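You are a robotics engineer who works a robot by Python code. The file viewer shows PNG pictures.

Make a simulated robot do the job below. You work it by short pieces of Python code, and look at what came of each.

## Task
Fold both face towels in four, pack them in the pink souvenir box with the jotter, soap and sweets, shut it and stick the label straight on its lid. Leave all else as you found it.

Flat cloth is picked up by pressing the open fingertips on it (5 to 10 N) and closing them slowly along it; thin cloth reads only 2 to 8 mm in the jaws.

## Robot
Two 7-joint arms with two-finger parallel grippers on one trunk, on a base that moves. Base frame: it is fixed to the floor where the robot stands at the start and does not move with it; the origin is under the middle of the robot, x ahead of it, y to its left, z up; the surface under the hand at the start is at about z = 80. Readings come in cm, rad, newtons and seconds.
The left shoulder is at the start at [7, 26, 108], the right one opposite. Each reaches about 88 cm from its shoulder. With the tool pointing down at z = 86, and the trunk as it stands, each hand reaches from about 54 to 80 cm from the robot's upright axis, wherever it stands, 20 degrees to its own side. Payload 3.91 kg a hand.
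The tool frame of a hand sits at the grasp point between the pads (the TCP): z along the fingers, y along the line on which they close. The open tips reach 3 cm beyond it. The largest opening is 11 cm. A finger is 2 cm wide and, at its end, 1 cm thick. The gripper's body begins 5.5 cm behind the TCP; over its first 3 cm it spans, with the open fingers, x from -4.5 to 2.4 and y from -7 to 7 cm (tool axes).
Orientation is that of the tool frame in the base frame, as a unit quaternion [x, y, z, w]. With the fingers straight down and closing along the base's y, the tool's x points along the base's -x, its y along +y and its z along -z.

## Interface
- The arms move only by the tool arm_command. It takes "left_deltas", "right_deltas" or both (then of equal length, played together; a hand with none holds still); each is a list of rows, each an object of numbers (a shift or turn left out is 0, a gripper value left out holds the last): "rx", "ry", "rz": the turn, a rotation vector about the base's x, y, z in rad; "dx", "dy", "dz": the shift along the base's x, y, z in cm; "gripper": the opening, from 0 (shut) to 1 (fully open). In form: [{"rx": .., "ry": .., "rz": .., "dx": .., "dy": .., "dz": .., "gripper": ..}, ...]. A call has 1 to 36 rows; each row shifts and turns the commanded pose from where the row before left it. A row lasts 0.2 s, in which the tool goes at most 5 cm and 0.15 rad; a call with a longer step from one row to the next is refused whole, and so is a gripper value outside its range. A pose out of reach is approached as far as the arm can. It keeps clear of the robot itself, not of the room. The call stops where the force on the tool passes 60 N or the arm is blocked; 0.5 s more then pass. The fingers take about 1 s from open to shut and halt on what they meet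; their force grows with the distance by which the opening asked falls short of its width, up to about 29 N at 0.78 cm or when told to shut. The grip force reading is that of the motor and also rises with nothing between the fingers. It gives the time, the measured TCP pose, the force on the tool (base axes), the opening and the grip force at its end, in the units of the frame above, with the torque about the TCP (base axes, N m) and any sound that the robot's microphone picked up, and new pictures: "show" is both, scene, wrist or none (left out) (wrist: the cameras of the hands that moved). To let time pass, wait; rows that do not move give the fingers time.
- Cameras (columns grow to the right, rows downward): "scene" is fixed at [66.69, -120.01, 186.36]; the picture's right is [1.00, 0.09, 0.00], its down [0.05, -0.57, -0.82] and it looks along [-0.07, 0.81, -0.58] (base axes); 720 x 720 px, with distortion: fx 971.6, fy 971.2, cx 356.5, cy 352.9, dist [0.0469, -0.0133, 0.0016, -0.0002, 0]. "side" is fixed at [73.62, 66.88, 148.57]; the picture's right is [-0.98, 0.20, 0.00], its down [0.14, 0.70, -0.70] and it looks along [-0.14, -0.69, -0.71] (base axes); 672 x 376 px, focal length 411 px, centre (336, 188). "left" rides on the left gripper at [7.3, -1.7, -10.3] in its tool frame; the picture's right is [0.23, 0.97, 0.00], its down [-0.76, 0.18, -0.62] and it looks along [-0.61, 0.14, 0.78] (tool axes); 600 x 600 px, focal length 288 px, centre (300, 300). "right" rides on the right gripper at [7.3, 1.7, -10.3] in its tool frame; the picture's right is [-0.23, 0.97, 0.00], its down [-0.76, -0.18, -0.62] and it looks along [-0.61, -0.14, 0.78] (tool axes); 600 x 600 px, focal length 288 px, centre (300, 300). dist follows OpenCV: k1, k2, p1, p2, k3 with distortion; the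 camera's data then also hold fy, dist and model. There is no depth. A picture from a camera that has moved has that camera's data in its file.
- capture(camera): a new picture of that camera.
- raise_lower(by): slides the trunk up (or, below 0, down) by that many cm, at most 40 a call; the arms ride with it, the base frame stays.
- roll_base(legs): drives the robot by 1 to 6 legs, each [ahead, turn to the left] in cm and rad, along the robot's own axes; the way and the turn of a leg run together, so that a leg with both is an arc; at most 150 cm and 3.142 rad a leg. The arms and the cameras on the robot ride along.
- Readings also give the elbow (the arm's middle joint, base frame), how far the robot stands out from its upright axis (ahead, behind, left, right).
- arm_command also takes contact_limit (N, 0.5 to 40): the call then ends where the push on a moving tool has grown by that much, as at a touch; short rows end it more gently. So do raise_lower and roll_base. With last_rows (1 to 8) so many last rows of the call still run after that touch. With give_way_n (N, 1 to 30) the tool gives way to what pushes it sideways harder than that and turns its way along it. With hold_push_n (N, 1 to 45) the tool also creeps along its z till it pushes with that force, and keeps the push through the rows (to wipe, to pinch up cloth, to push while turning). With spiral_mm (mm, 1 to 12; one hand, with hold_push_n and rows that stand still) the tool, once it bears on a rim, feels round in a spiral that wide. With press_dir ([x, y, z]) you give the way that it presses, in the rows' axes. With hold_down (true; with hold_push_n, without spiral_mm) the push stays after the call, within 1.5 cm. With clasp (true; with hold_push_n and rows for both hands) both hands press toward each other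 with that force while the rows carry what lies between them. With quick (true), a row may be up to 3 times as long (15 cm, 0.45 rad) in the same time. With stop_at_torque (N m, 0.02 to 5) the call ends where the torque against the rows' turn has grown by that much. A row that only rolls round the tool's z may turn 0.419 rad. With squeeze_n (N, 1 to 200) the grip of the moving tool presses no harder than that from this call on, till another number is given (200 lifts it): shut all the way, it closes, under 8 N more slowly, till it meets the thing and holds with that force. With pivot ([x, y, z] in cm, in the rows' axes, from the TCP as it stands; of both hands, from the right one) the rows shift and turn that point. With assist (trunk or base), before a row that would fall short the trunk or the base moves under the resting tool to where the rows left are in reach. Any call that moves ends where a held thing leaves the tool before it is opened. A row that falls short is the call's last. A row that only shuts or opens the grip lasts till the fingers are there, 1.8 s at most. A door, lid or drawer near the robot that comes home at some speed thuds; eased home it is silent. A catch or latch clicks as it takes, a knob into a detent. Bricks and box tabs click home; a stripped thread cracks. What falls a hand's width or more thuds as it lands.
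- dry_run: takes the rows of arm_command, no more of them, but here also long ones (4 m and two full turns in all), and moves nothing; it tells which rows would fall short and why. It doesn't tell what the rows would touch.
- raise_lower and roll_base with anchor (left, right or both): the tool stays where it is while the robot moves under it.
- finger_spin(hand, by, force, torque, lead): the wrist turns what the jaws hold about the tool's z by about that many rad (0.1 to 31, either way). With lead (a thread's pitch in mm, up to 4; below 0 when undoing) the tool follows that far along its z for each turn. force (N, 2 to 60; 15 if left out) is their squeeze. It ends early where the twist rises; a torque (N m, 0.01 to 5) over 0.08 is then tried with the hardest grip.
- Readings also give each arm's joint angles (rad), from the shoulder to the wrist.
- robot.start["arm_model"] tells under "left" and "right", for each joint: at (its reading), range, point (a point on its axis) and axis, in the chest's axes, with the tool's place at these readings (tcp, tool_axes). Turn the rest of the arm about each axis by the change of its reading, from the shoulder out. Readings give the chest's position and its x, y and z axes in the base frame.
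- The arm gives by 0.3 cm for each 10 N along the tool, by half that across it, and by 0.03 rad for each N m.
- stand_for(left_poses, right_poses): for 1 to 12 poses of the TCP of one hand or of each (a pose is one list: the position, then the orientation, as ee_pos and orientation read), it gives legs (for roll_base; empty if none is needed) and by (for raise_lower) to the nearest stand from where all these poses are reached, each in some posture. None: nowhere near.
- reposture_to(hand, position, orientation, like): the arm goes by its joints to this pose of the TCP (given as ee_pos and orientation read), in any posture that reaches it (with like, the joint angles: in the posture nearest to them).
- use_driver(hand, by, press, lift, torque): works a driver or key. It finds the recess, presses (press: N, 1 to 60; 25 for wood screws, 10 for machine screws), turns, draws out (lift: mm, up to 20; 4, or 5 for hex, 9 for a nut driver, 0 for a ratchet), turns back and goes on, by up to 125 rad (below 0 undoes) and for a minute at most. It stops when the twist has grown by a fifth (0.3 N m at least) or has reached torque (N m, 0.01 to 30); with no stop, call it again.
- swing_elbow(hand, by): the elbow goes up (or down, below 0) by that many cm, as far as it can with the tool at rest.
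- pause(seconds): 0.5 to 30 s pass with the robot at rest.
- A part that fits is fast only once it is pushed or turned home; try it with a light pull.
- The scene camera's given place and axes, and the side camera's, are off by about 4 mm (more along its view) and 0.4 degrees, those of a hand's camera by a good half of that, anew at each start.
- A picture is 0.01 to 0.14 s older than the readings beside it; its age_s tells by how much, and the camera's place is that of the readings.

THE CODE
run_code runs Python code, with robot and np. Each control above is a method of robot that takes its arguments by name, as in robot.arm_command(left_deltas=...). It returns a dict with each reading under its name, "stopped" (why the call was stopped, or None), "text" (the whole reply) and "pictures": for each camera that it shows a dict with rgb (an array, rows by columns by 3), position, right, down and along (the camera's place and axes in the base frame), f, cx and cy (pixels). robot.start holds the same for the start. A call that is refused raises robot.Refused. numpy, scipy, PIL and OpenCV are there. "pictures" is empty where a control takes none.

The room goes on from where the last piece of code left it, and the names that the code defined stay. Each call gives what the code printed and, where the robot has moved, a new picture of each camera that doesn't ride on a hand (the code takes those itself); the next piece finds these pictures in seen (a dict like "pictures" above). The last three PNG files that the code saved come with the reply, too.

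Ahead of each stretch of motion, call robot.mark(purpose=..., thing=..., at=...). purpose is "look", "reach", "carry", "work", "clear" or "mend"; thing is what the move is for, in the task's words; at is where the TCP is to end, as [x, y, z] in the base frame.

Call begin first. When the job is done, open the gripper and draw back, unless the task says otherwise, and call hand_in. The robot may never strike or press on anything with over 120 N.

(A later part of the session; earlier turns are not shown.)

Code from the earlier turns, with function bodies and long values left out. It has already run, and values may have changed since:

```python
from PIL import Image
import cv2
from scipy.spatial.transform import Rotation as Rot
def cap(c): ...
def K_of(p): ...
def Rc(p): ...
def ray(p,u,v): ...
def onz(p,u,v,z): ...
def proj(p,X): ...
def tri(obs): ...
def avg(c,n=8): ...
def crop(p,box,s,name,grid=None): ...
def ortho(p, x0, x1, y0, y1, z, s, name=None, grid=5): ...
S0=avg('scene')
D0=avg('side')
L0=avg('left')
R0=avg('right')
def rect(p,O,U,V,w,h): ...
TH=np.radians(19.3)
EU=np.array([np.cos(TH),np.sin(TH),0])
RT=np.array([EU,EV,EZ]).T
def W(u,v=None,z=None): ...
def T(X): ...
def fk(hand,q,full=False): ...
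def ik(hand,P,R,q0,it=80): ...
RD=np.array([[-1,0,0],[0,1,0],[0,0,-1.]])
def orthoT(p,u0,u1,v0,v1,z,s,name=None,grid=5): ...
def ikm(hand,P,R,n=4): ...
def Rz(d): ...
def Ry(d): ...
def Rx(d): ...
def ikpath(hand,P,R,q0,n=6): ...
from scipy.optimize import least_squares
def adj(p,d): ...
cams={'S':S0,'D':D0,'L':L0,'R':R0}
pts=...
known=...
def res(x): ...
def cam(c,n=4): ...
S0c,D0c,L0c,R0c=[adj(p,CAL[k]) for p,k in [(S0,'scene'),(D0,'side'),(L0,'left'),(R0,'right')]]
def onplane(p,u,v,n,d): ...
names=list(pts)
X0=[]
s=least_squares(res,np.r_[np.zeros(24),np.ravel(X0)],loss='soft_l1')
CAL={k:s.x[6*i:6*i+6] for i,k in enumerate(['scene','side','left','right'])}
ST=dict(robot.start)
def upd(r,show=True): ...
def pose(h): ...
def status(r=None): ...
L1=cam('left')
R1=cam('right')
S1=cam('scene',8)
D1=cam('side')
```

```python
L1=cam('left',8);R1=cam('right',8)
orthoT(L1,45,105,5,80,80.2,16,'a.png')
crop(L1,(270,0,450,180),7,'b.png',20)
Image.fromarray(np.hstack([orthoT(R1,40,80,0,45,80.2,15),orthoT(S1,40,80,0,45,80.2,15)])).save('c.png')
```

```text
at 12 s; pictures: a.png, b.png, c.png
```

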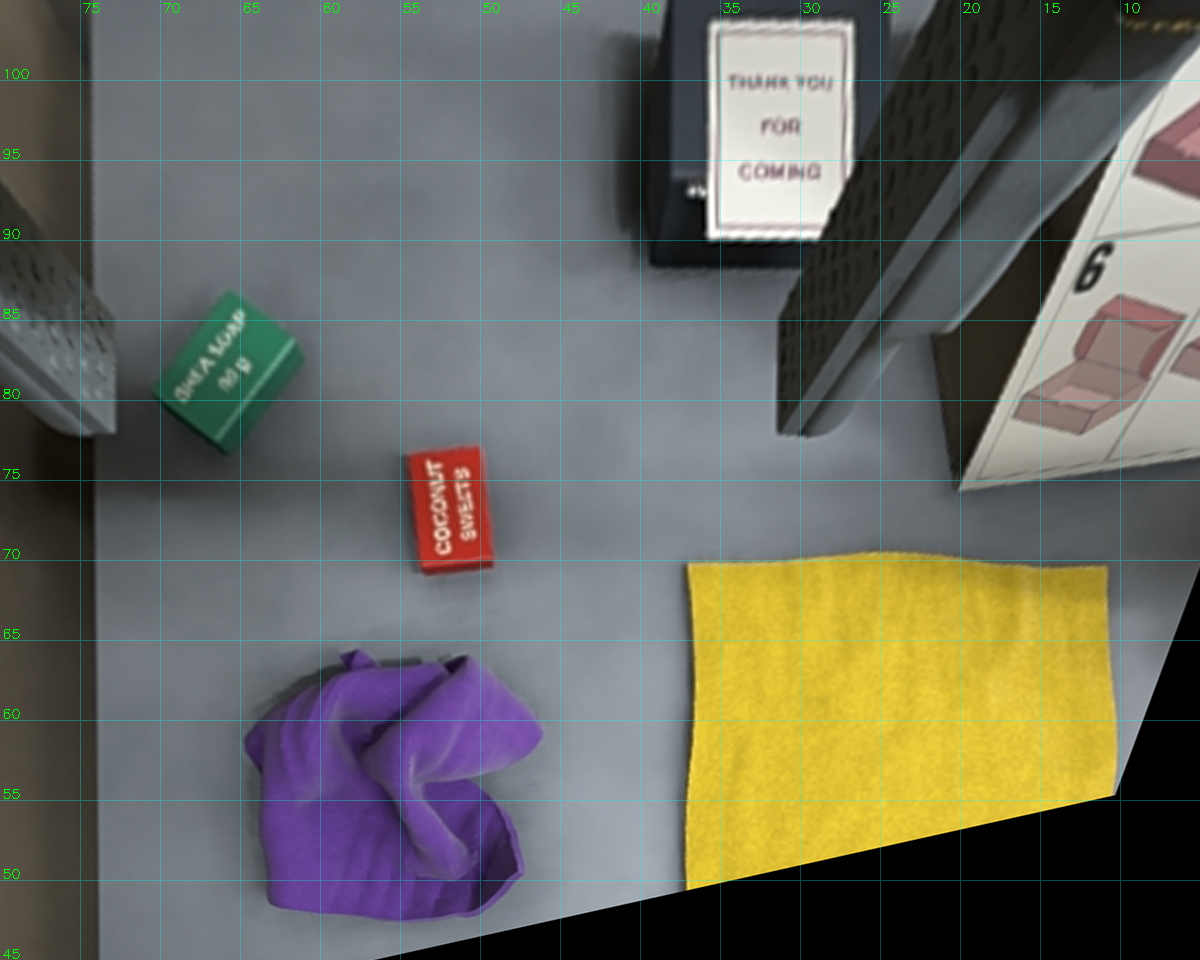

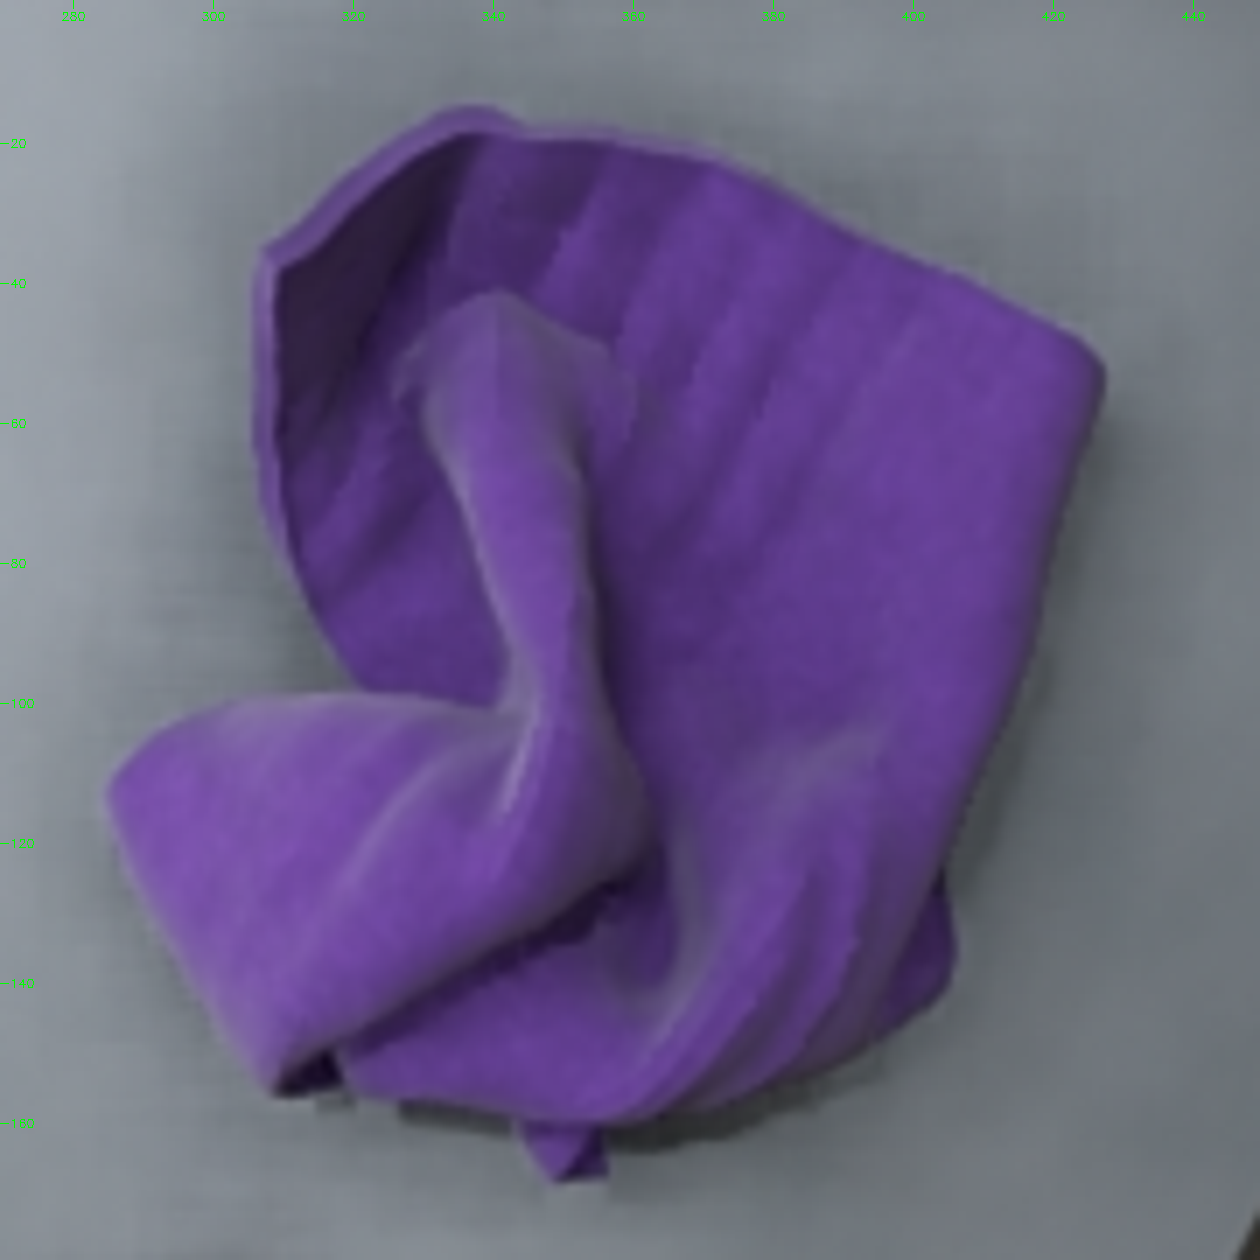

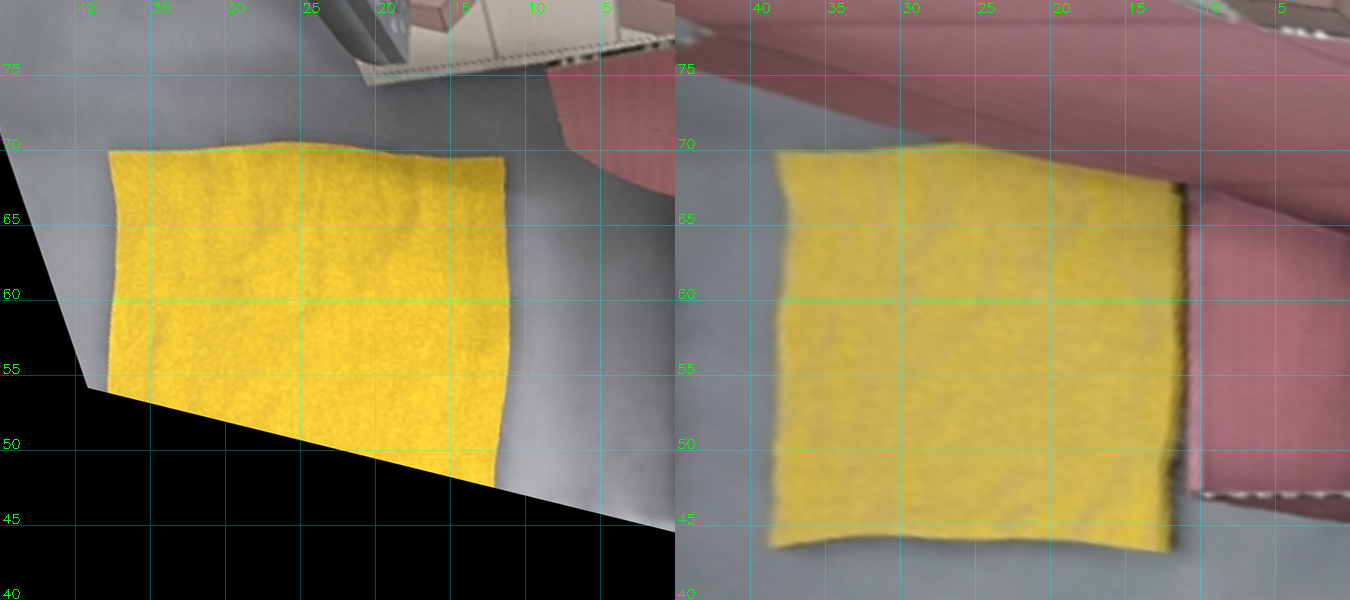

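```python
from scipy.interpolate import PchipInterpolator,CubicSpline
from scipy.spatial.transform import RotationSpline,Slerp
def O(yaw=0,pitch=0,roll=0):
    # table frame: yaw about z first, then pitch (+: fingers point away from the robot), roll (+: fingers point left)
    return Rx(roll)@Ry(-pitch)@Rz(yaw)@RD
def tipTCP(tip,R): return np.asarray(tip,float)-3*R[:,2]
GR={'left':1.0,'right':1.0}
def traj(h,wps,start=None,ease=True):
    # wps: (nrows,pos,R,opening_cm) ; None keeps
    P,R=start[:2] if start else pose(h); g=start[2] if start else GR[h]*11
    ts=[0];Ps=[P];Rs=[R];gs=[g]
    for n,p,r,o in wps:
        ts.append(ts[-1]+n);Ps.append(Ps[-1] if p is None else np.asarray(p,float));Rs.append(Rs[-1] if r is None else r);gs.append(gs[-1] if o is None else o)
    ts=np.array(ts,float);N=int(ts[-1]);t=np.arange(N+1)
    def pch(Y):
        Y=np.array(Y,float)
        if not ease: return np.stack([np.interp(t,ts,Y[:,i]) for i in range(Y.shape[1])],1)
        return PchipInterpolator(np.r_[-1,ts,N+1],np.vstack([Y[:1],Y,Y[-1:]]))(t)
    PP=pch(Ps)
    ang=np.r_[0,np.cumsum([Rot.from_matrix(b@a.T).magnitude()+1e-6 for a,b in zip(Rs[:-1],Rs[1:])])]
    aa=np.clip(0.5*pch(ang[:,None])[:,0]+0.5*np.interp(t,ts,ang),0,ang[-1])
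    RR=Slerp(ang,Rot.from_matrix(np.array(Rs)))(aa).as_matrix()
    return PP,RR,np.interp(t,ts,gs)
def rows_of(tr):
    PP,RR,G=tr;rows=[]
    for i in range(1,len(PP)):
        d=W(PP[i]-PP[i-1]);rv=W(Rot.from_matrix(RR[i]@RR[i-1].T).as_rotvec())
        row=dict(dx=d[0],dy=d[1],dz=d[2],rx=rv[0],ry=rv[1],rz=rv[2])
        row={k:round(float(v),4) for k,v in row.items()}
        if abs(G[i]-G[i-1])>1e-6: row['gripper']=round(float(np.clip(G[i]/11,0,1)),4)
        rows.append(row)
    return rows
def endof(tr): return tr[0][-1],tr[1][-1],tr[2][-1]
def cat(*trs): return tuple(np.concatenate([trs[0][k]]+[t[k][1:] for t in trs[1:]]) for k in range(3))
def mk(L,R):
    kw={}
    if L is not None: kw['left_deltas']=rows_of(L)
    if R is not None: kw['right_deltas']=rows_of(R)
    return kw
def lim(kw):
    return {k:(len(v),round(max(np.linalg.norm([r['dx'],r['dy'],r['dz']]) for r in v),2),round(max(np.linalg.norm([r['rx'],r['ry'],r['rz']]) for r in v),3)) for k,v in kw.items()}
def thin(tr,n=36):
    N=len(tr[0])-1
    if N<=n: return tr
    i=np.round(np.linspace(0,N,n+1)).astype(int);return tuple(a[i] for a in tr)
def dry(L=None,R=None):
    print(lim(mk(L,R)));kw=mk(None if L is None else thin(L),None if R is None else thin(R));print(robot.dry_run(**kw)['text'])
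def go(L=None,R=None,show=True,**k):
    kw=mk(L,R);r=robot.arm_command(**kw,**k)
    if L is not None: GR['left']=L[2][-1]/11
    if R is not None: GR['right']=R[2][-1]/11
    return upd(r,show)
def chest():
    return np.array(ST['chest position']),np.array(ST['chest axes']).T
def sim(h,tr,every=4,q=None,pr=True):
    c,A=chest();q=np.array(ST[h+'_joint angles']) if q is None else q
    for i in range(len(tr[0])):
        q,e=ik(h,A.T@(W(tr[0][i])-c),A.T@RT@tr[1][i],q,30)
        if pr and (i%every==0 or i==len(tr[0])-1):
            p,r,pts,ax=fk(h,q,True);pw=T(pts@A.T+c)
            print(i,tr[0][i],'e%.3f'%e,q,'elb',pw[3],'j5',pw[4])
    return q
def mark(purpose,thing,P): robot.mark(purpose=purpose,thing=thing,at=[round(float(x),1) for x in W(P)])
Lt=traj('left',[(7,[64,35.5,112],O(-55),6),(7,[67.35,32.7,96],O(-90),3.5)])
Rt=traj('right',[(7,[61.5,15,115],O(55),6),(7,[67.35,16.7,96],O(90),3.5)])
def foldtr(h,v,yaw,st):
    return traj(h,[(4,[67.35,v,83.2],None,None),(4,tipTCP([63,v,85.5],O(yaw,8)),O(yaw,8),None),(4,tipTCP([56,v,88],O(yaw,22)),O(yaw,22),None),(6,tipTCP([47.5,v,82],O(yaw,45)),O(yaw,45),None)],start=st)
La=cat(Lt,foldtr('left',32.7,-90,endof(Lt)));Ra=cat(Rt,foldtr('right',16.7,90,endof(Rt)))
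dry(La,Ra);sim('left',La);sim('right',Ra)
```

```text
{'left_deltas': (32, np.float64(4.4), np.float64(0.158)), 'right_deltas': (32, np.float64(4.4), np.float64(0.162))}
left hand would fall short: row 29, 30, 31, 32 (row 29: the arm would meet the other arm; short by 1.6 cm and 0.052 rad; another posture of the arm reaches the last pose; with assist the robot looks for a place from which the rows are in reach)
right hand would fall short: row 31, 32 (row 31: joint 2, 5 at its end (1 is at the shoulder); short by 0.6 cm and 0.017 rad; another posture of the arm reaches the last pose; with assist the robot looks for a place from which the rows are in reach)
0 [ 61.59  48.76 119.73] e0.000 [ 2.31  0.42 -2.25  1.49 -1.31  0.69  2.5 ] elb [ 39.44  60.32 147.5 ] j5 [ 57.65  45.86 144.73]
4 [ 62.66  41.36 116.5 ] e0.000 [ 2.25  0.28 -2.24  1.49 -1.17  0.68  2.19] elb [ 41.92  55.27 146.62] j5 [ 58.27  39.3  141.54]
8 [ 64.48  34.86 110.02] e0.000 [ 2.13  0.12 -2.3   1.42 -1.    0.64  1.79] elb [ 44.88  49.46 143.35] j5 [ 60.01  33.55 135.22]
12 [66.85 32.99 98.56] e0.000 [ 1.92  0.02 -2.43  1.28 -0.82  0.56  1.46] elb [ 48.05  45.88 135.86] j5 [ 62.83  32.02 124.12]
16 [67.35 32.7  89.6 ] e0.000 [ 1.75 -0.03 -2.51  1.15 -0.72  0.5   1.34] elb [ 49.3   44.15 129.15] j5 [ 63.71  31.84 115.39]
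20 [65.7  32.7  85.43] e0.000 [ 1.68  0.   -2.48  1.24 -0.7   0.32  1.37] elb [ 49.57  45.17 126.82] j5 [ 61.8   32.22 111.62]
24 [58.87 32.7  90.03] e0.000 [ 1.84  0.09 -2.41  1.77 -0.74 -0.14  1.63] elb [ 48.83  48.35 132.93] j5 [ 53.1   32.65 116.1 ]
28 [50.86 32.7  89.05] e0.001 [ 1.81 -0.07 -2.47  2.15 -0.93 -0.7   2.13] elb [ 48.79  42.36 131.37] j5 [ 41.86  30.05 112.7 ]
32 [45.38 32.7  84.12] e0.195 [ 1.62 -0.37 -2.54  2.25 -1.44 -0.86  2.97] elb [ 46.26  31.72 124.28] j5 [ 31.66  25.65 107.01]
0 [ 59.49   1.22 119.49] e0.000 [ 2.28  0.32 -2.12  1.56 -1.3   0.67  2.72] elb [ 40.06 -14.35 147.57] j5 [ 55.23   3.24 144.58]
4 [ 60.29   9.15 117.78] e0.000 [ 2.25  0.14 -2.13  1.49 -1.19  0.7   2.34] elb [ 41.7   -7.71 147.31] j5 [ 55.54  10.6  142.7 ]
8 [ 62.14  15.41 113.19] e0.000 [ 2.18 -0.03 -2.22  1.36 -1.03  0.72  1.89] elb [ 43.32  -1.27 144.88] j5 [ 57.1   16.37 137.99]
12 [66.36 16.54 99.34] e0.000 [ 1.91 -0.15 -2.42  1.15 -0.82  0.65  1.52] elb [ 47.     2.66 135.25] j5 [ 61.75  17.33 124.51]
16 [67.35 16.7  89.6 ] e0.000 [ 1.71 -0.21 -2.54  0.98 -0.72  0.61  1.39] elb [ 47.92   4.63 127.45] j5 [ 62.98  17.48 114.94]
20 [65.7  16.7  85.43] e0.000 [ 1.63 -0.16 -2.43  1.05 -0.78  0.38  1.36] elb [ 48.36   3.1  124.78] j5 [ 61.34  17.28 111.41]
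24 [58.87 16.7  90.03] e0.000 [ 1.79 -0.06 -2.31  1.64 -0.83 -0.08  1.67] elb [ 48.4   -0.53 131.24] j5 [ 52.66  16.75 116.02]
28 [50.86 16.7  89.05] e0.000 [ 1.78 -0.21 -2.36  2.01 -1.02 -0.58  2.17] elb [ 47.51   5.03 130.35] j5 [ 40.99  19.09 112.8 ]
32 [45.38 16.7  84.12] e0.081 [ 1.5  -0.37 -2.47  2.   -1.44 -0.9   2.65] elb [ 45.66  10.6  120.24] j5 [ 33.11  21.16 103.52]
at 12 s; pictures: scene, side
```

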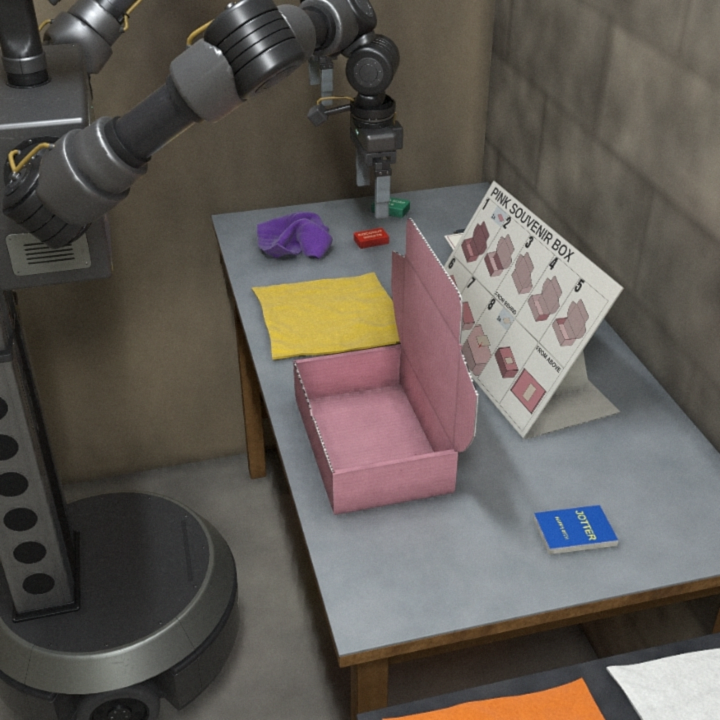

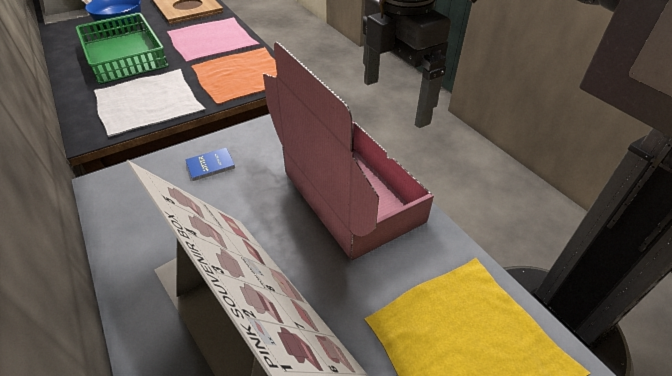

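```python
Lt=traj('left',[(8,[64,35.5,112],O(-55),6),(7,[67.35,32.7,96],O(-90),3.5)])
Rt=traj('right',[(8,[61.5,15,115],O(55),6),(7,[67.35,16.7,96],O(90),3.5)])
def foldtr(h,v,yaw,st,pf,rf):
    s=-1 if h=='left' else 1
    a,b,c=O(yaw,pf*.2,s*rf*.1),O(yaw,pf*.55,s*rf*.5),O(yaw,pf,s*rf)
    return traj(h,[(3,[67.35,v,83.2],None,None),(3,tipTCP([63,v,85.5],a),a,None),(3,tipTCP([56,v,88],b),b,None),(5,tipTCP([47.5,v,82],c),c,None),(2,tipTCP([43,v,86],c),c,None)],start=st)
for pf,rf in [(35,10),(30,10),(25,0),(25,10),(20,5)]:
    La=cat(Lt,foldtr('left',32.7,-90,endof(Lt),pf,rf));Ra=cat(Rt,foldtr('right',16.7,90,endof(Rt),pf,rf))
    print(pf,rf);dry(La,Ra)
```

```text
35 10
{'left_deltas': (31, np.float64(6.16), np.float64(0.138)), 'right_deltas': (31, np.float64(6.16), np.float64(0.141))}
left hand would fall short: row 31 (row 31: joint 3, 5 at its end (1 is at the shoulder); short by 2.6 cm and 0.0 rad; another posture of the arm reaches the last pose; with assist the robot looks for a place from which the rows are in reach)
right hand would fall short: row 31 (row 31: joint 2, 5 at its end (1 is at the shoulder); short by 0.4 cm and 0.0 rad; another posture of the arm reaches the last pose; with assist the robot looks for a place from which the rows are in reach)
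30 10
{'left_deltas': (31, np.float64(6.16), np.float64(0.138)), 'right_deltas': (31, np.float64(6.16), np.float64(0.141))}
every row is in reach
25 0
{'left_deltas': (31, np.float64(6.16), np.float64(0.138)), 'right_deltas': (31, np.float64(6.16), np.float64(0.141))}
left hand would fall short: row 30, 31 (row 30: the arm would meet the other arm; short by 2.6 cm and 0.0 rad; another posture of the arm reaches the last pose; with assist the robot looks for a place from which the rows are in reach)
25 10
{'left_deltas': (31, np.float64(6.16), np.float64(0.138)), 'right_deltas': (31, np.float64(6.16), np.float64(0.141))}
every row is in reach
20 5
{'left_deltas': (31, np.float64(6.16), np.float64(0.138)), 'right_deltas': (31, np.float64(6.16), np.float64(0.141))}
every row is in reach
at 12 s; pictures: scene, side
```

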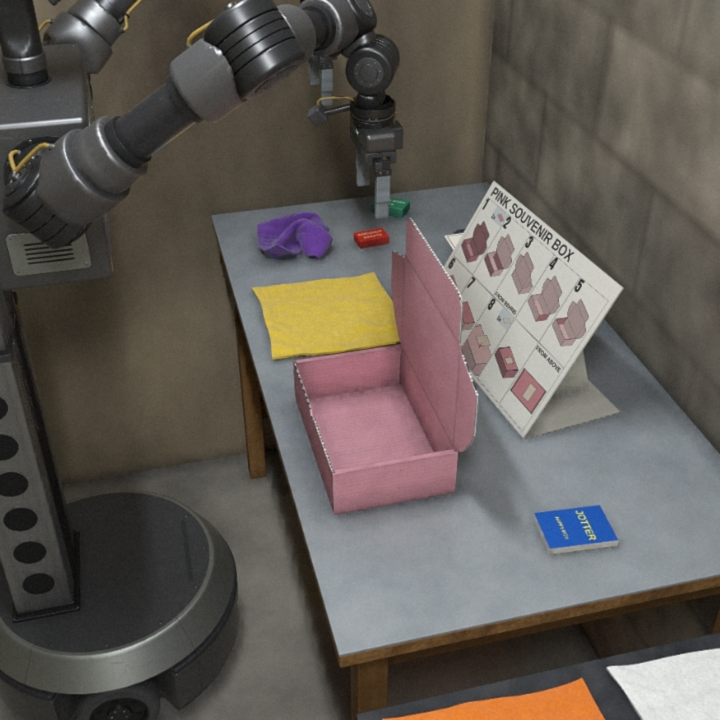

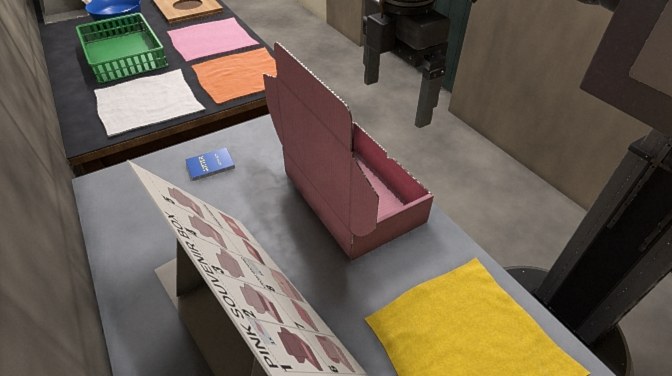

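```python
mark('reach','yellow face towel',[67.35,32.7,83.2])
go(Lt,Rt)
def wrists(name='a.png',n=2,s=1):
    global Lc,Rc_
    Lc=cam('left',n);Rc_=cam('right',n)
    im=Image.fromarray(np.hstack([Lc['rgb'],Rc_['rgb']]));im.resize((int(1200*s),int(600*s)),Image.BICUBIC).save(name)
wrists()
Image.fromarray(np.hstack([orthoT(Lc,55,80,5,45,80.3,18),orthoT(Rc_,55,80,5,45,80.3,18)])).save('b.png')
```

```text
t 16.5 stopped: None
  > left joints allow a turn about the tool's z of: [4.363, -2.094]
  > right joints allow a turn about the tool's z of: [2.094, -4.363]
left [67.31 32.74 96.02] z [-0.  0. -1.] x [-0.  1.  0.] F [-0.6  -0.21 -0.1 ] open 3.5 grip 0.0 elbow [ 49.06  46.6  131.7 ] q [ 1.8   0.05 -2.26  1.17 -1.01  0.46  1.19]
right [67.38 16.72 96.12] z [-0.  0. -1.] x [ 0. -1. -0.] F [-0.03 -0.09  0.1 ] open 3.5 grip 0.1 elbow [ 47.99   3.01 130.3 ] q [ 1.77 -0.15 -2.28  0.98 -1.03  0.56  1.2 ]
base [ 4.56 21.28] -0.7 chest z 125.0 out [69.0, 28.0, 34.0, 32.0]
at 17 s; pictures: scene, side, a.png, b.png
```

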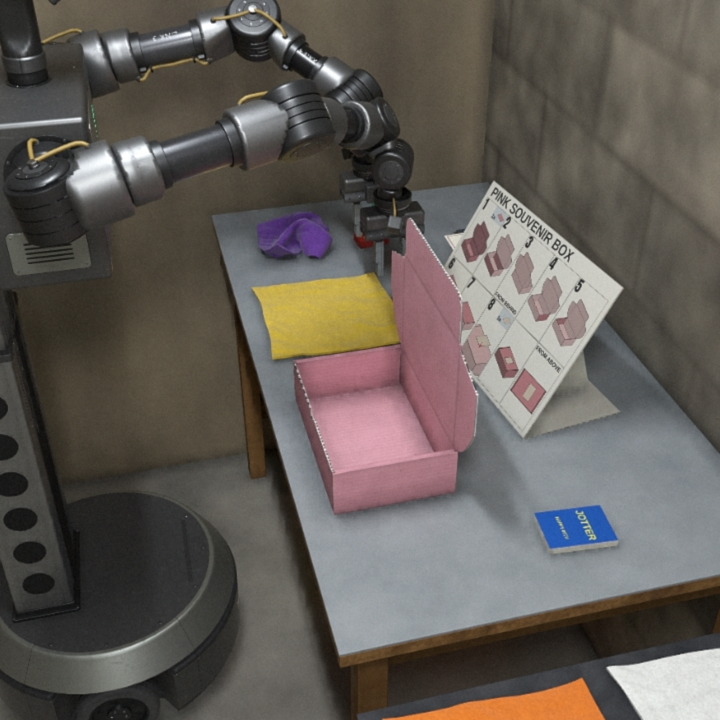

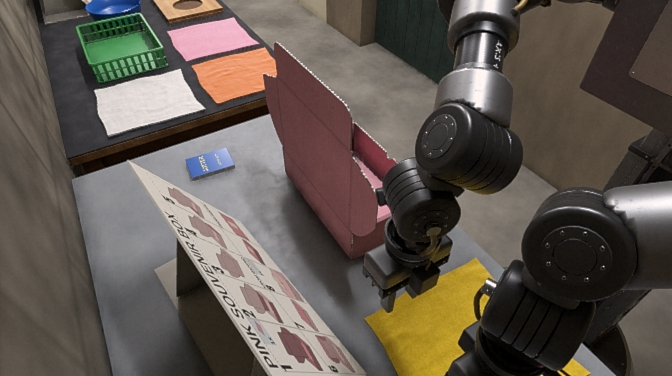

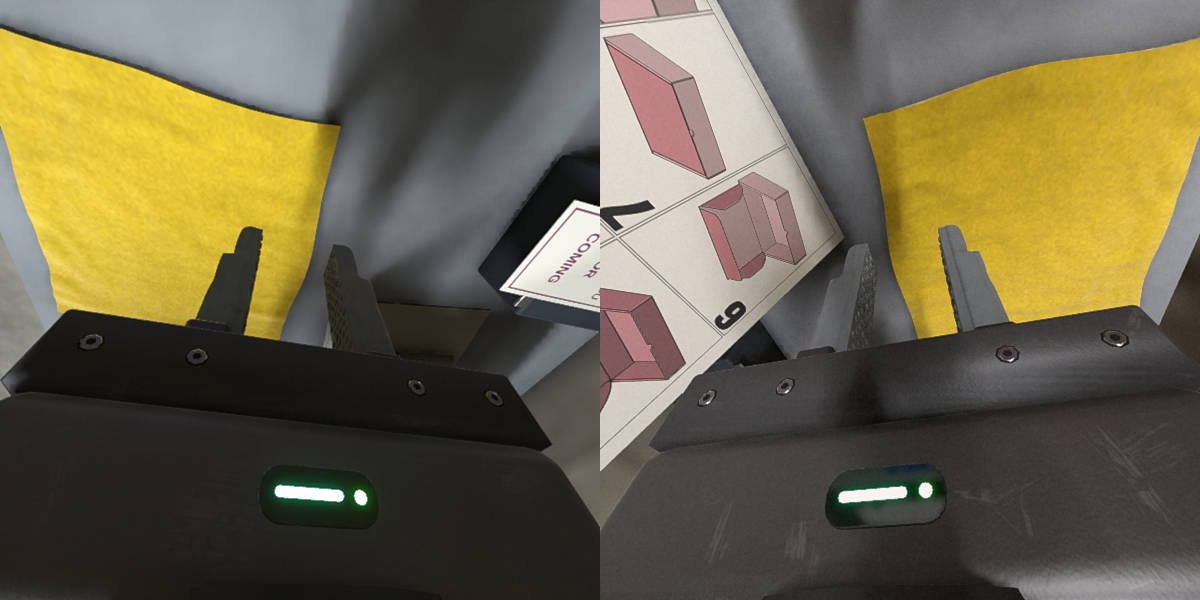

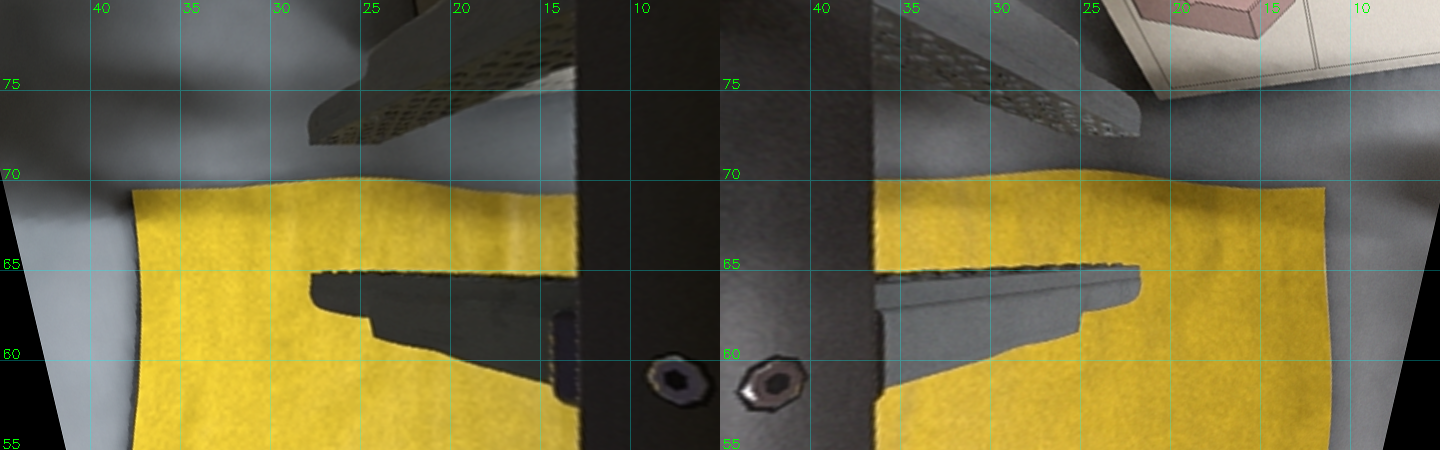

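```python
L2=avg('left',6);R2=avg('right',6)
POSE2={h:(np.array(ST[h+'_ee_pos']),Rot.from_quat(ST[h+'_orientation']).as_matrix(),ST[h+'_opening']) for h in['left','right']}
def tiles(items,name,r=14,s=10,ncol=5):
    ims=[]
    for p,u,v in items:
        u0,v0=int(round(u))-r,int(round(v))-r
        a=np.array(Image.fromarray(p['rgb']).crop((u0,v0,u0+2*r,v0+2*r)).resize((2*r*s,2*r*s),Image.BICUBIC))
        a=np.clip((a/255.)**0.7*255,0,255).astype(np.uint8)
        x,y=int((u-u0+.5)*s),int((v-v0+.5)*s)
        for dx,dy in[(1,0),(-1,0),(0,1),(0,-1)]: cv2.line(a,(x+5*dx,y+5*dy),(x+15*dx,y+15*dy),(255,0,0),1)
        cv2.putText(a,f'{len(ims)}: {u:.1f},{v:.1f}',(3,14),0,0.5,(0,255,0),1);a[:,-1]=0;a[-1]=0;ims.append(a)
    while len(ims)%ncol: ims.append(ims[0]*0)
    Image.fromarray(np.vstack([np.hstack(ims[i:i+ncol]) for i in range(0,len(ims),ncol)])).save(name)
it=[]
for h,p2,p0 in[('left',L2,L0),('right',R2,R0)]:
    P,R,o=POSE2[h]
    for p,(P,R,o) in[(p2,POSE2[h]),(p0,(np.array(robot.start[h+'_ee_pos']),Rot.from_quat(robot.start[h+'_orientation']).as_matrix(),11))]:
        for sy in(-1,1):
            for sx in(1,-1):
                it.append((p,*proj(p,P+R@np.array([sx,sy*o/2,3]))))
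tiles(it,'a.png',ncol=4)
```

```text
at 17 s; pictures: a.png
```

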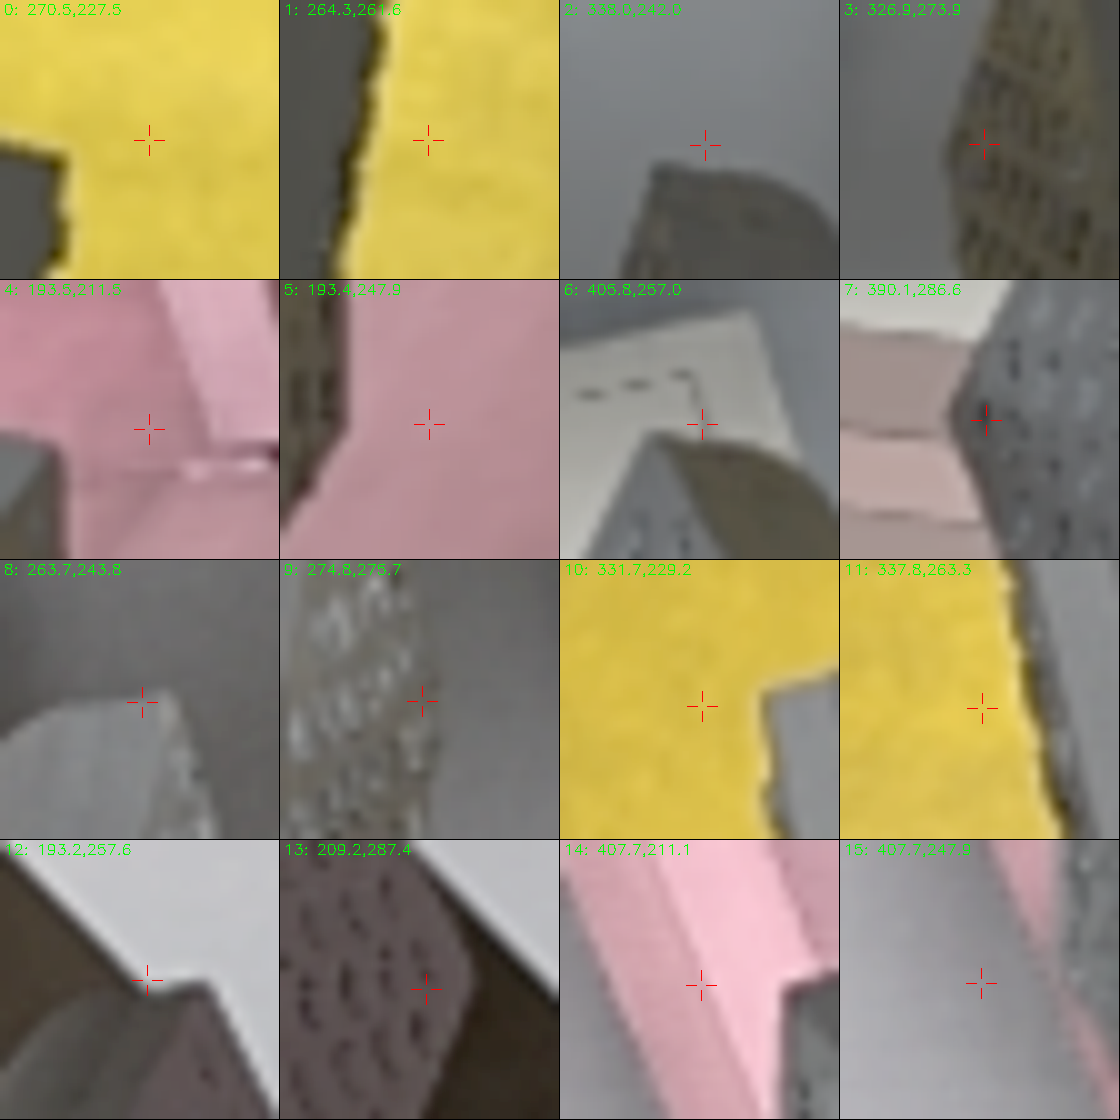

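```python
L1r=adj(L1,-CAL['left']);R1r=adj(R1,-CAL['right']);S1r=dict(S0);S1r['rgb']=S1['rgb'];D1r=dict(D0);D1r['rgb']=D1['rgb']
IM={'L0':L0,'L1':L1r,'L2':L2,'R0':R0,'R1':R1r,'R2':R2,'S':S1r,'D':D1r}
ob=[('y1','L1',41.5,132.5),('y1','R1',377,183.5),('y1','R2',263.5,118),('y1','L0',337.5,218),('y1','D',364,318),
('y4','L1',219,173),('y4','R1',550.5,145),('y4','L2',340,125.5),('y4','L0',572,195.5),('y4','S',373.5,272),
('cBL','L1',113,178),('cBL','R1',431,200),('cBL','R2',244.5,238),('cBL','L0',410.5,246),
('y3','S',251.3,287),('y3','D',590,373),('y2','S',272.5,359.3),('y2','D',476,258),
('flapLlow','R1',352,196),('flapLlow','L0',272,251.5)]
tiles([(IM[i],u,v) for n,i,u,v in ob],'a.png',r=12,s=11)
```

```text
at 17 s; pictures: a.png
```

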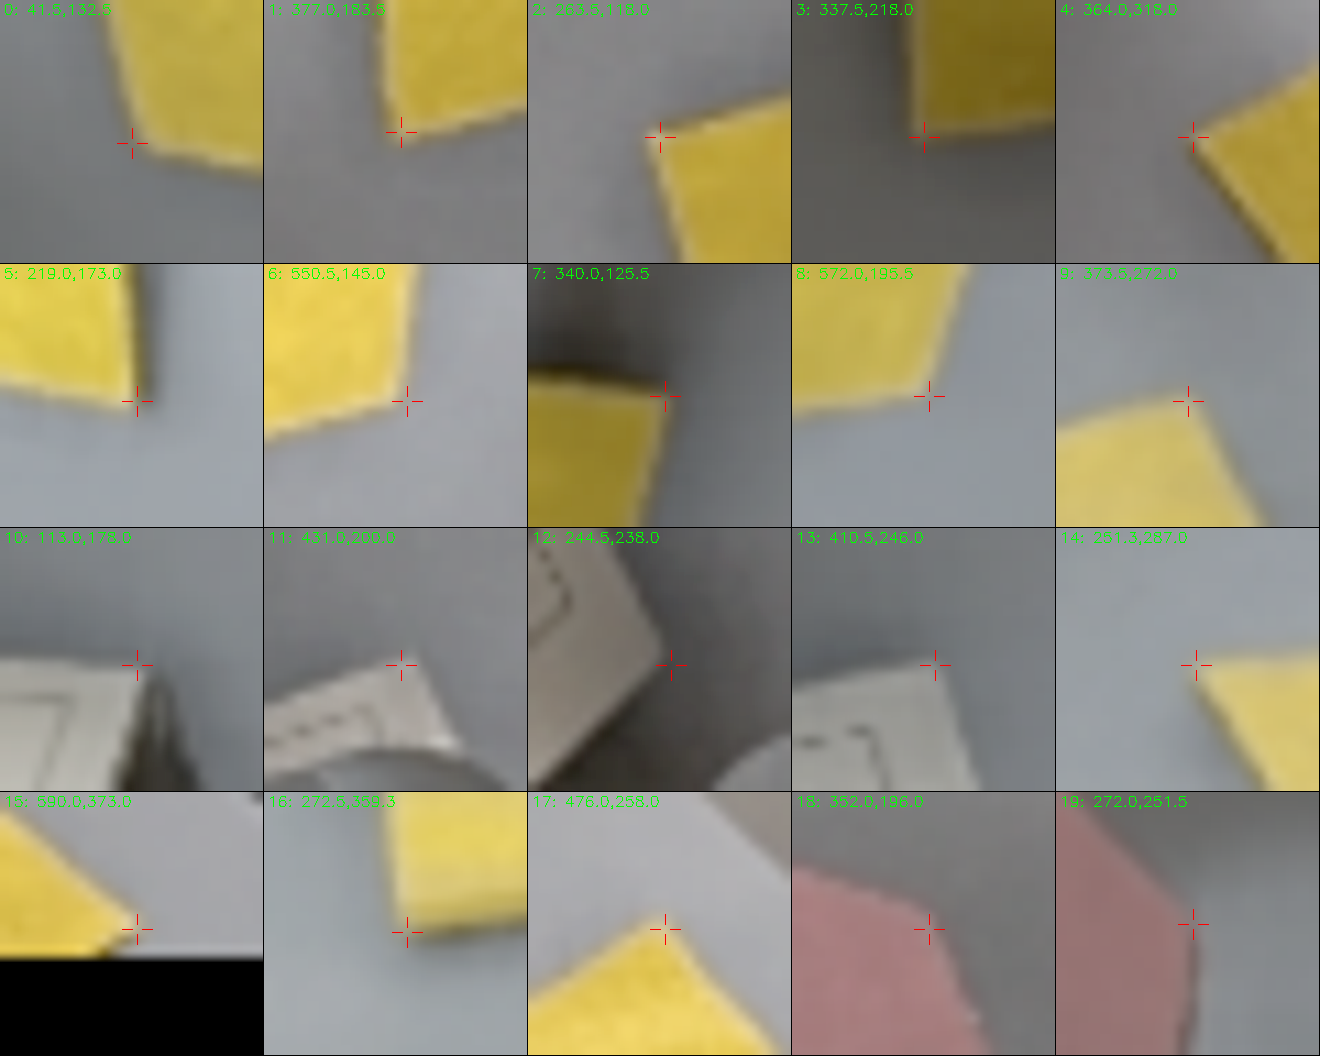

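```python
ob=[('y1','L1',42.2,133.4),('y1','R1',376,184.7),('y1','R2',262.2,117.5),('y1','L0',336.4,218.1),('y1','D',363.9,318),
('y4','L1',219.1,173.9),('y4','R1',550.2,145),('y4','L2',340.6,125.1),('y4','L0',571.9,195.5),('y4','S',374,271.0),
('cBL','L1',114,178.1),('cBL','R1',432,199),('cBL','R2',244.5,237.3),('cBL','L0',410.9,245.2),
('y3','S',250.8,286.6),('y3','D',590.6,372.8),('y2','S',272.0,358.0),('y2','D',476,256.6),
('flapLlow','R1',352.3,194.7),('flapLlow','L0',272.2,251.2),('flapLlow','D',375,227.3)]
for n in ['cardTR','cardBR','boxBLb','boxBLt','boxFRb','boxFLt','flapLtop','flapRtop','lidTR','tFR']:
    for c,u,v in pts[n][0]: ob.append((n,{'L':'L0','R':'R0'}.get(c,c),u,v))
zpri={'y1':0.3,'y2':.3,'y3':.3,'y4':.3,'boxBLb':0,'boxFRb':0,'tFR':0}
P0={h:(np.array(robot.start[h+'_ee_pos']),Rot.from_quat(robot.start[h+'_orientation']).as_matrix(),11) for h in['left','right']}
fing=[('L2',1,-1,262.2,229.1),('L2',1,1,333,243.9),('L2',-1,1,323.2,275.2),('L0',1,-1,184.6,213.2),('L0',-1,-1,185.4,248),('L0',1,1,401.3,258),('L0',-1,1,386.3,286.4),
('R2',1,-1,266.5,242.7),('R2',-1,-1,276.6,274.2),('R2',1,1,337.6,227.8),('R0',1,-1,199.2,257.8),('R0',-1,-1,214,286.5),('R0',1,1,415.9,211.5)]
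names=sorted({o[0] for o in ob});X0=[tri([(IM[i],u,v) for m,i,u,v in ob if m==n])[0] for n in names]
def res(x):
    cs={k:adj(p,x[6*'SDLR'.index(k[0]):][:6]) for k,p in IM.items()}
    X=dict(zip(names,x[28:].reshape(-1,3)));r=[x[:12]/np.tile([.4,.4,.7,.4,.4,.4],2),x[12:24]/.27,x[24:28]/[.5,.1,.1,.1]]
    for n,i,u,v in ob: r.append((proj(cs[i],X[n])-[u,v])/0.7)
    for n,z in zpri.items(): r.append([(X[n][2]-80-x[24]-z)/.1])
    for c,u,v,P in known: r.append((proj(cs[c],P)-[u,v])/0.8)
    for i,sx,sy,u,v in fing:
        h='left' if i[0]=='L' else 'right';P,R,o=(P0 if i[1]=='0' else POSE2)[h]
        r.append((proj(cs[i],P+R@np.array([sx*(1+x[25]),sy*(o/2+x[26]),3+x[27]]))-[u,v])/0.6)
    return np.concatenate(r)
s=least_squares(res,np.r_[np.zeros(28),np.ravel(X0)],loss='soft_l1')
print(s.x[:24].reshape(4,6),s.x[24:28]);print(np.abs(s.fun).max(),np.sqrt(np.mean(s.fun**2)))
CAL={k:s.x[6*i:6*i+6] for i,k in enumerate(['scene','side','left','right'])}
for n,P in zip(names,s.x[28:].reshape(-1,3)): print(n,T(P))
L1=adj(L1r,CAL['left']);R1=adj(R1r,CAL['right']);S1=adj(S1r,CAL['scene']);D1=adj(D1r,CAL['side'])
Image.fromarray(np.hstack([orthoT(adj(L2,CAL['left']),38,75,5,45,80.3,18),orthoT(adj(R2,CAL['right']),38,75,5,45,80.3,18)])).save('b.png')
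```

```text
[[-0.32 -0.08  0.69  0.1   0.29 -0.25]
 [ 0.2   0.07  0.04  0.1   0.04 -0.29]
 [ 0.31 -0.07  0.04  0.02  0.02 -0.37]
 [-0.22  0.07 -0.14 -0.07  0.14  0.11]] [ 0.24 -0.03  0.09  0.02]
3.6389749316712523 0.7268223602422369
boxBLb [64.67 -0.37 80.26]
boxBLt [64.49 -0.29 88.48]
boxFLt [45.3  -0.18 88.36]
boxFRb [ 45.34 -30.13  80.23]
cBL [74.25 20.64 80.37]
cardBR [ 79.79 -21.04  80.59]
cardTR [ 94.61 -19.08 106.34]
flapLlow [64.31  5.82 96.54]
flapLtop [ 64.34   5.72 103.88]
flapRtop [ 64.57 -36.13 104.03]
lidTR [ 64.62 -28.28 107.02]
tFR [ 40.15 -55.13  79.95]
y1 [69.51 11.42 80.52]
y2 [43.2  12.14 80.55]
y3 [43.55 38.2  80.55]
y4 [69.77 37.62 80.69]
at 17 s; pictures: b.png
```

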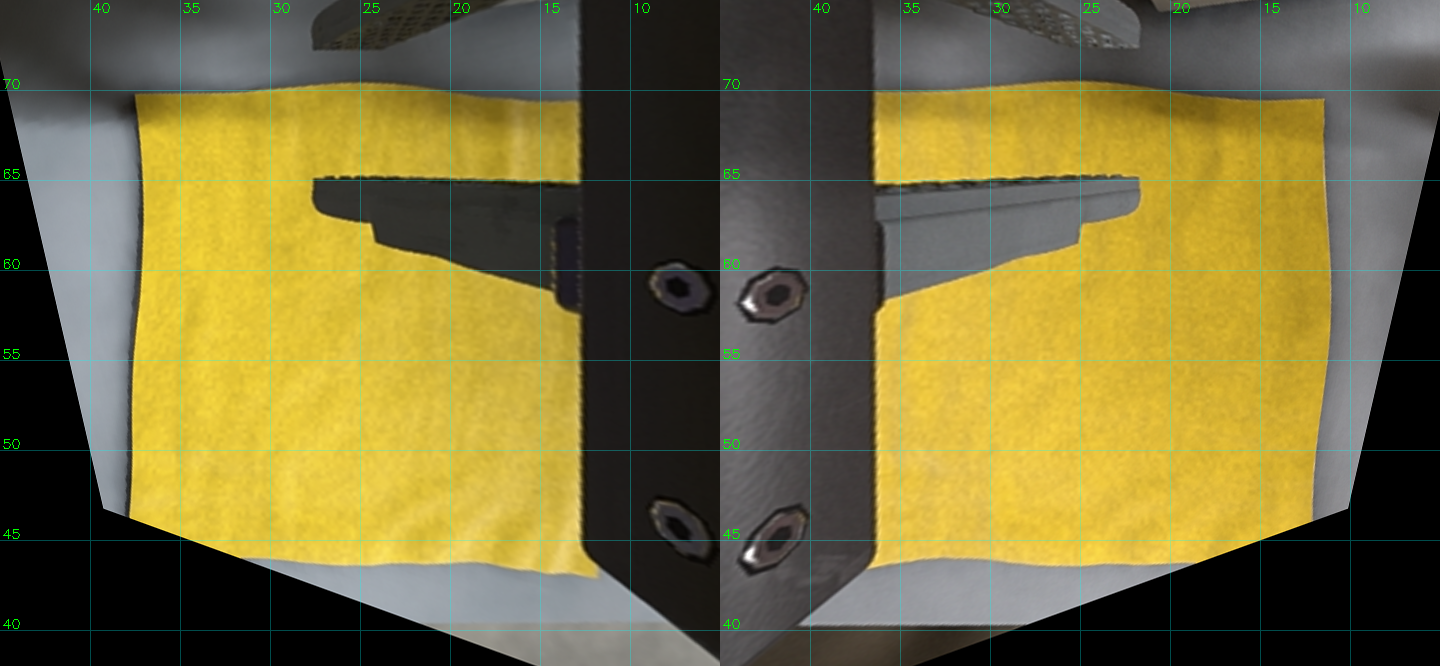

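```python
Lt=traj('left',[(6,[67.35,32.7,84.2],O(-90),None)]);Rt=traj('right',[(2,[67.3,17.1,93],O(90),None),(4,[67.0,17.1,84.2],O(90),None)])
go(Lt,Rt)
mark('work','yellow face towel',[65.6,32.7,83.3])
r=upd(robot.arm_command(left_deltas=[{}]*3,right_deltas=[{}]*3,hold_push_n=7))
wrists()
```

```text
t 18.2 stopped: None
  > left joints allow a turn about the tool's z of: [4.189, -2.443]
  > right joints allow a turn about the tool's z of: [2.793, -4.363]
left [67.36 32.72 84.19] z [-0.  0. -1.] x [-0.  1.  0.] F [-0.03 -0.09  0.1 ] open 3.5 grip 0.0 elbow [ 49.45  44.99 121.3 ] q [ 1.52  0.01 -2.21  0.93 -1.01  0.32  1.04]
right [66.91 17.16 84.2 ] z [ 0.01 -0.   -1.  ] x [-0. -1.  0.] F [-0.48 -0.15  0.1 ] open 3.5 grip 0.0 elbow [ 47.49   5.2  119.9 ] q [ 1.48 -0.21 -2.26  0.71 -1.03  0.42  1.06]
base [ 4.56 21.28] -0.7 chest z 124.98 out [68.0, 28.0, 33.0, 33.0]
t 19.3 stopped: None
  > left joints allow a turn about the tool's z of: [4.189, -2.443]
  > right joints allow a turn about the tool's z of: [2.443, -4.363]
left [67.34 32.72 83.45] z [-0.  0. -1.] x [-0.  1.  0.] F [-0.07 -0.19  1.5 ] open 3.5 grip 0.1 elbow [ 49.35  44.7  120.7 ] q [ 1.51  0.   -2.21  0.91 -1.    0.32  1.03]
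right [66.96 17.12 83.49] z [ 0.01 -0.   -1.  ] x [-0.01 -1.    0.  ] F [ 0.12 -0.25  0.9 ] open 3.5 grip 0.1 elbow [ 47.27   5.49 119.2 ] q [ 1.47 -0.22 -2.27  0.68 -1.02  0.43  1.05]
base [ 4.56 21.28] -0.7 chest z 124.99 out [68.0, 28.0, 33.0, 33.0]
at 19 s; pictures: scene, side, a.png
```

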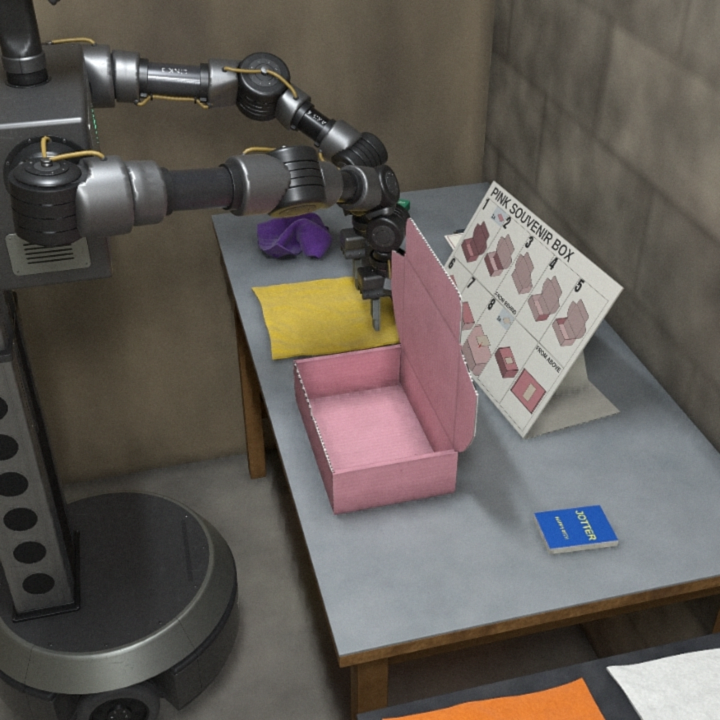

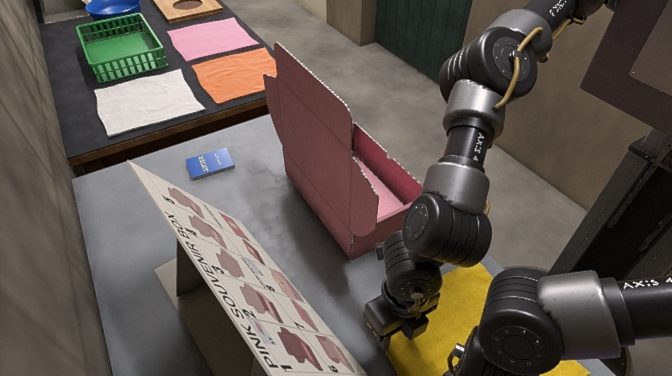

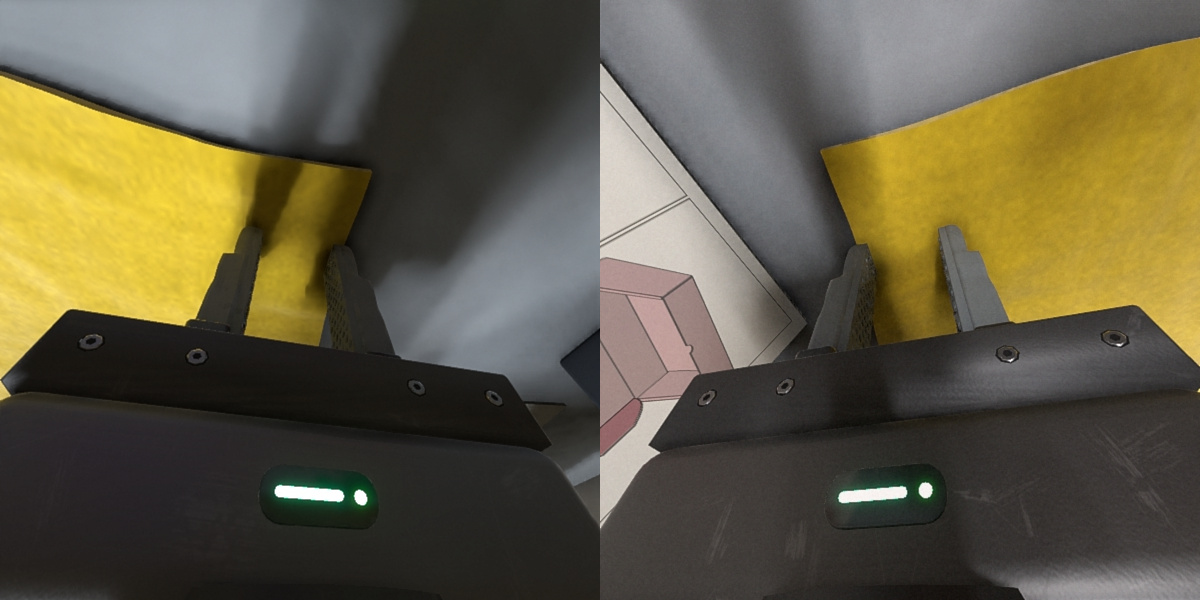

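```python
def pinchtr(h,shift,nwait=6,nclose=7,nend=2):
    P,R=pose(h)
    return traj(h,[(nwait,None,None,None),(nclose,P+np.asarray(shift,float),None,0),(nend,None,None,None)],ease=False)
go(pinchtr('left',[-1.5,0,0]),pinchtr('right',[-1.5,0,0]),hold_push_n=7)
wrists()
```

```text
t 22.6 stopped: None
  > left joints allow a turn about the tool's z of: [4.363, -2.269]
  > right joints allow a turn about the tool's z of: [2.443, -4.363]
left [65.94 32.66 83.33] z [ 0.01  0.   -1.  ] x [0. 1. 0.] F [ 0.66 -0.23  8.  ] open 0.42 grip 29.0 elbow [ 49.43  46.16 121.  ] q [ 1.51  0.04 -2.18  1.01 -1.    0.25  1.07]
right [65.53 17.18 83.35] z [ 0.01  0.   -1.  ] x [-0.01 -1.   -0.  ] F [2.1  0.54 6.7 ] open 0.52 grip 7.8 elbow [ 47.87   3.58 119.8 ] q [ 1.48 -0.16 -2.2   0.82 -1.02  0.33  1.1 ]
base [ 4.56 21.28] -0.7 chest z 124.98 out [67.0, 28.0, 33.0, 32.0]
at 23 s; pictures: scene, side, a.png
```

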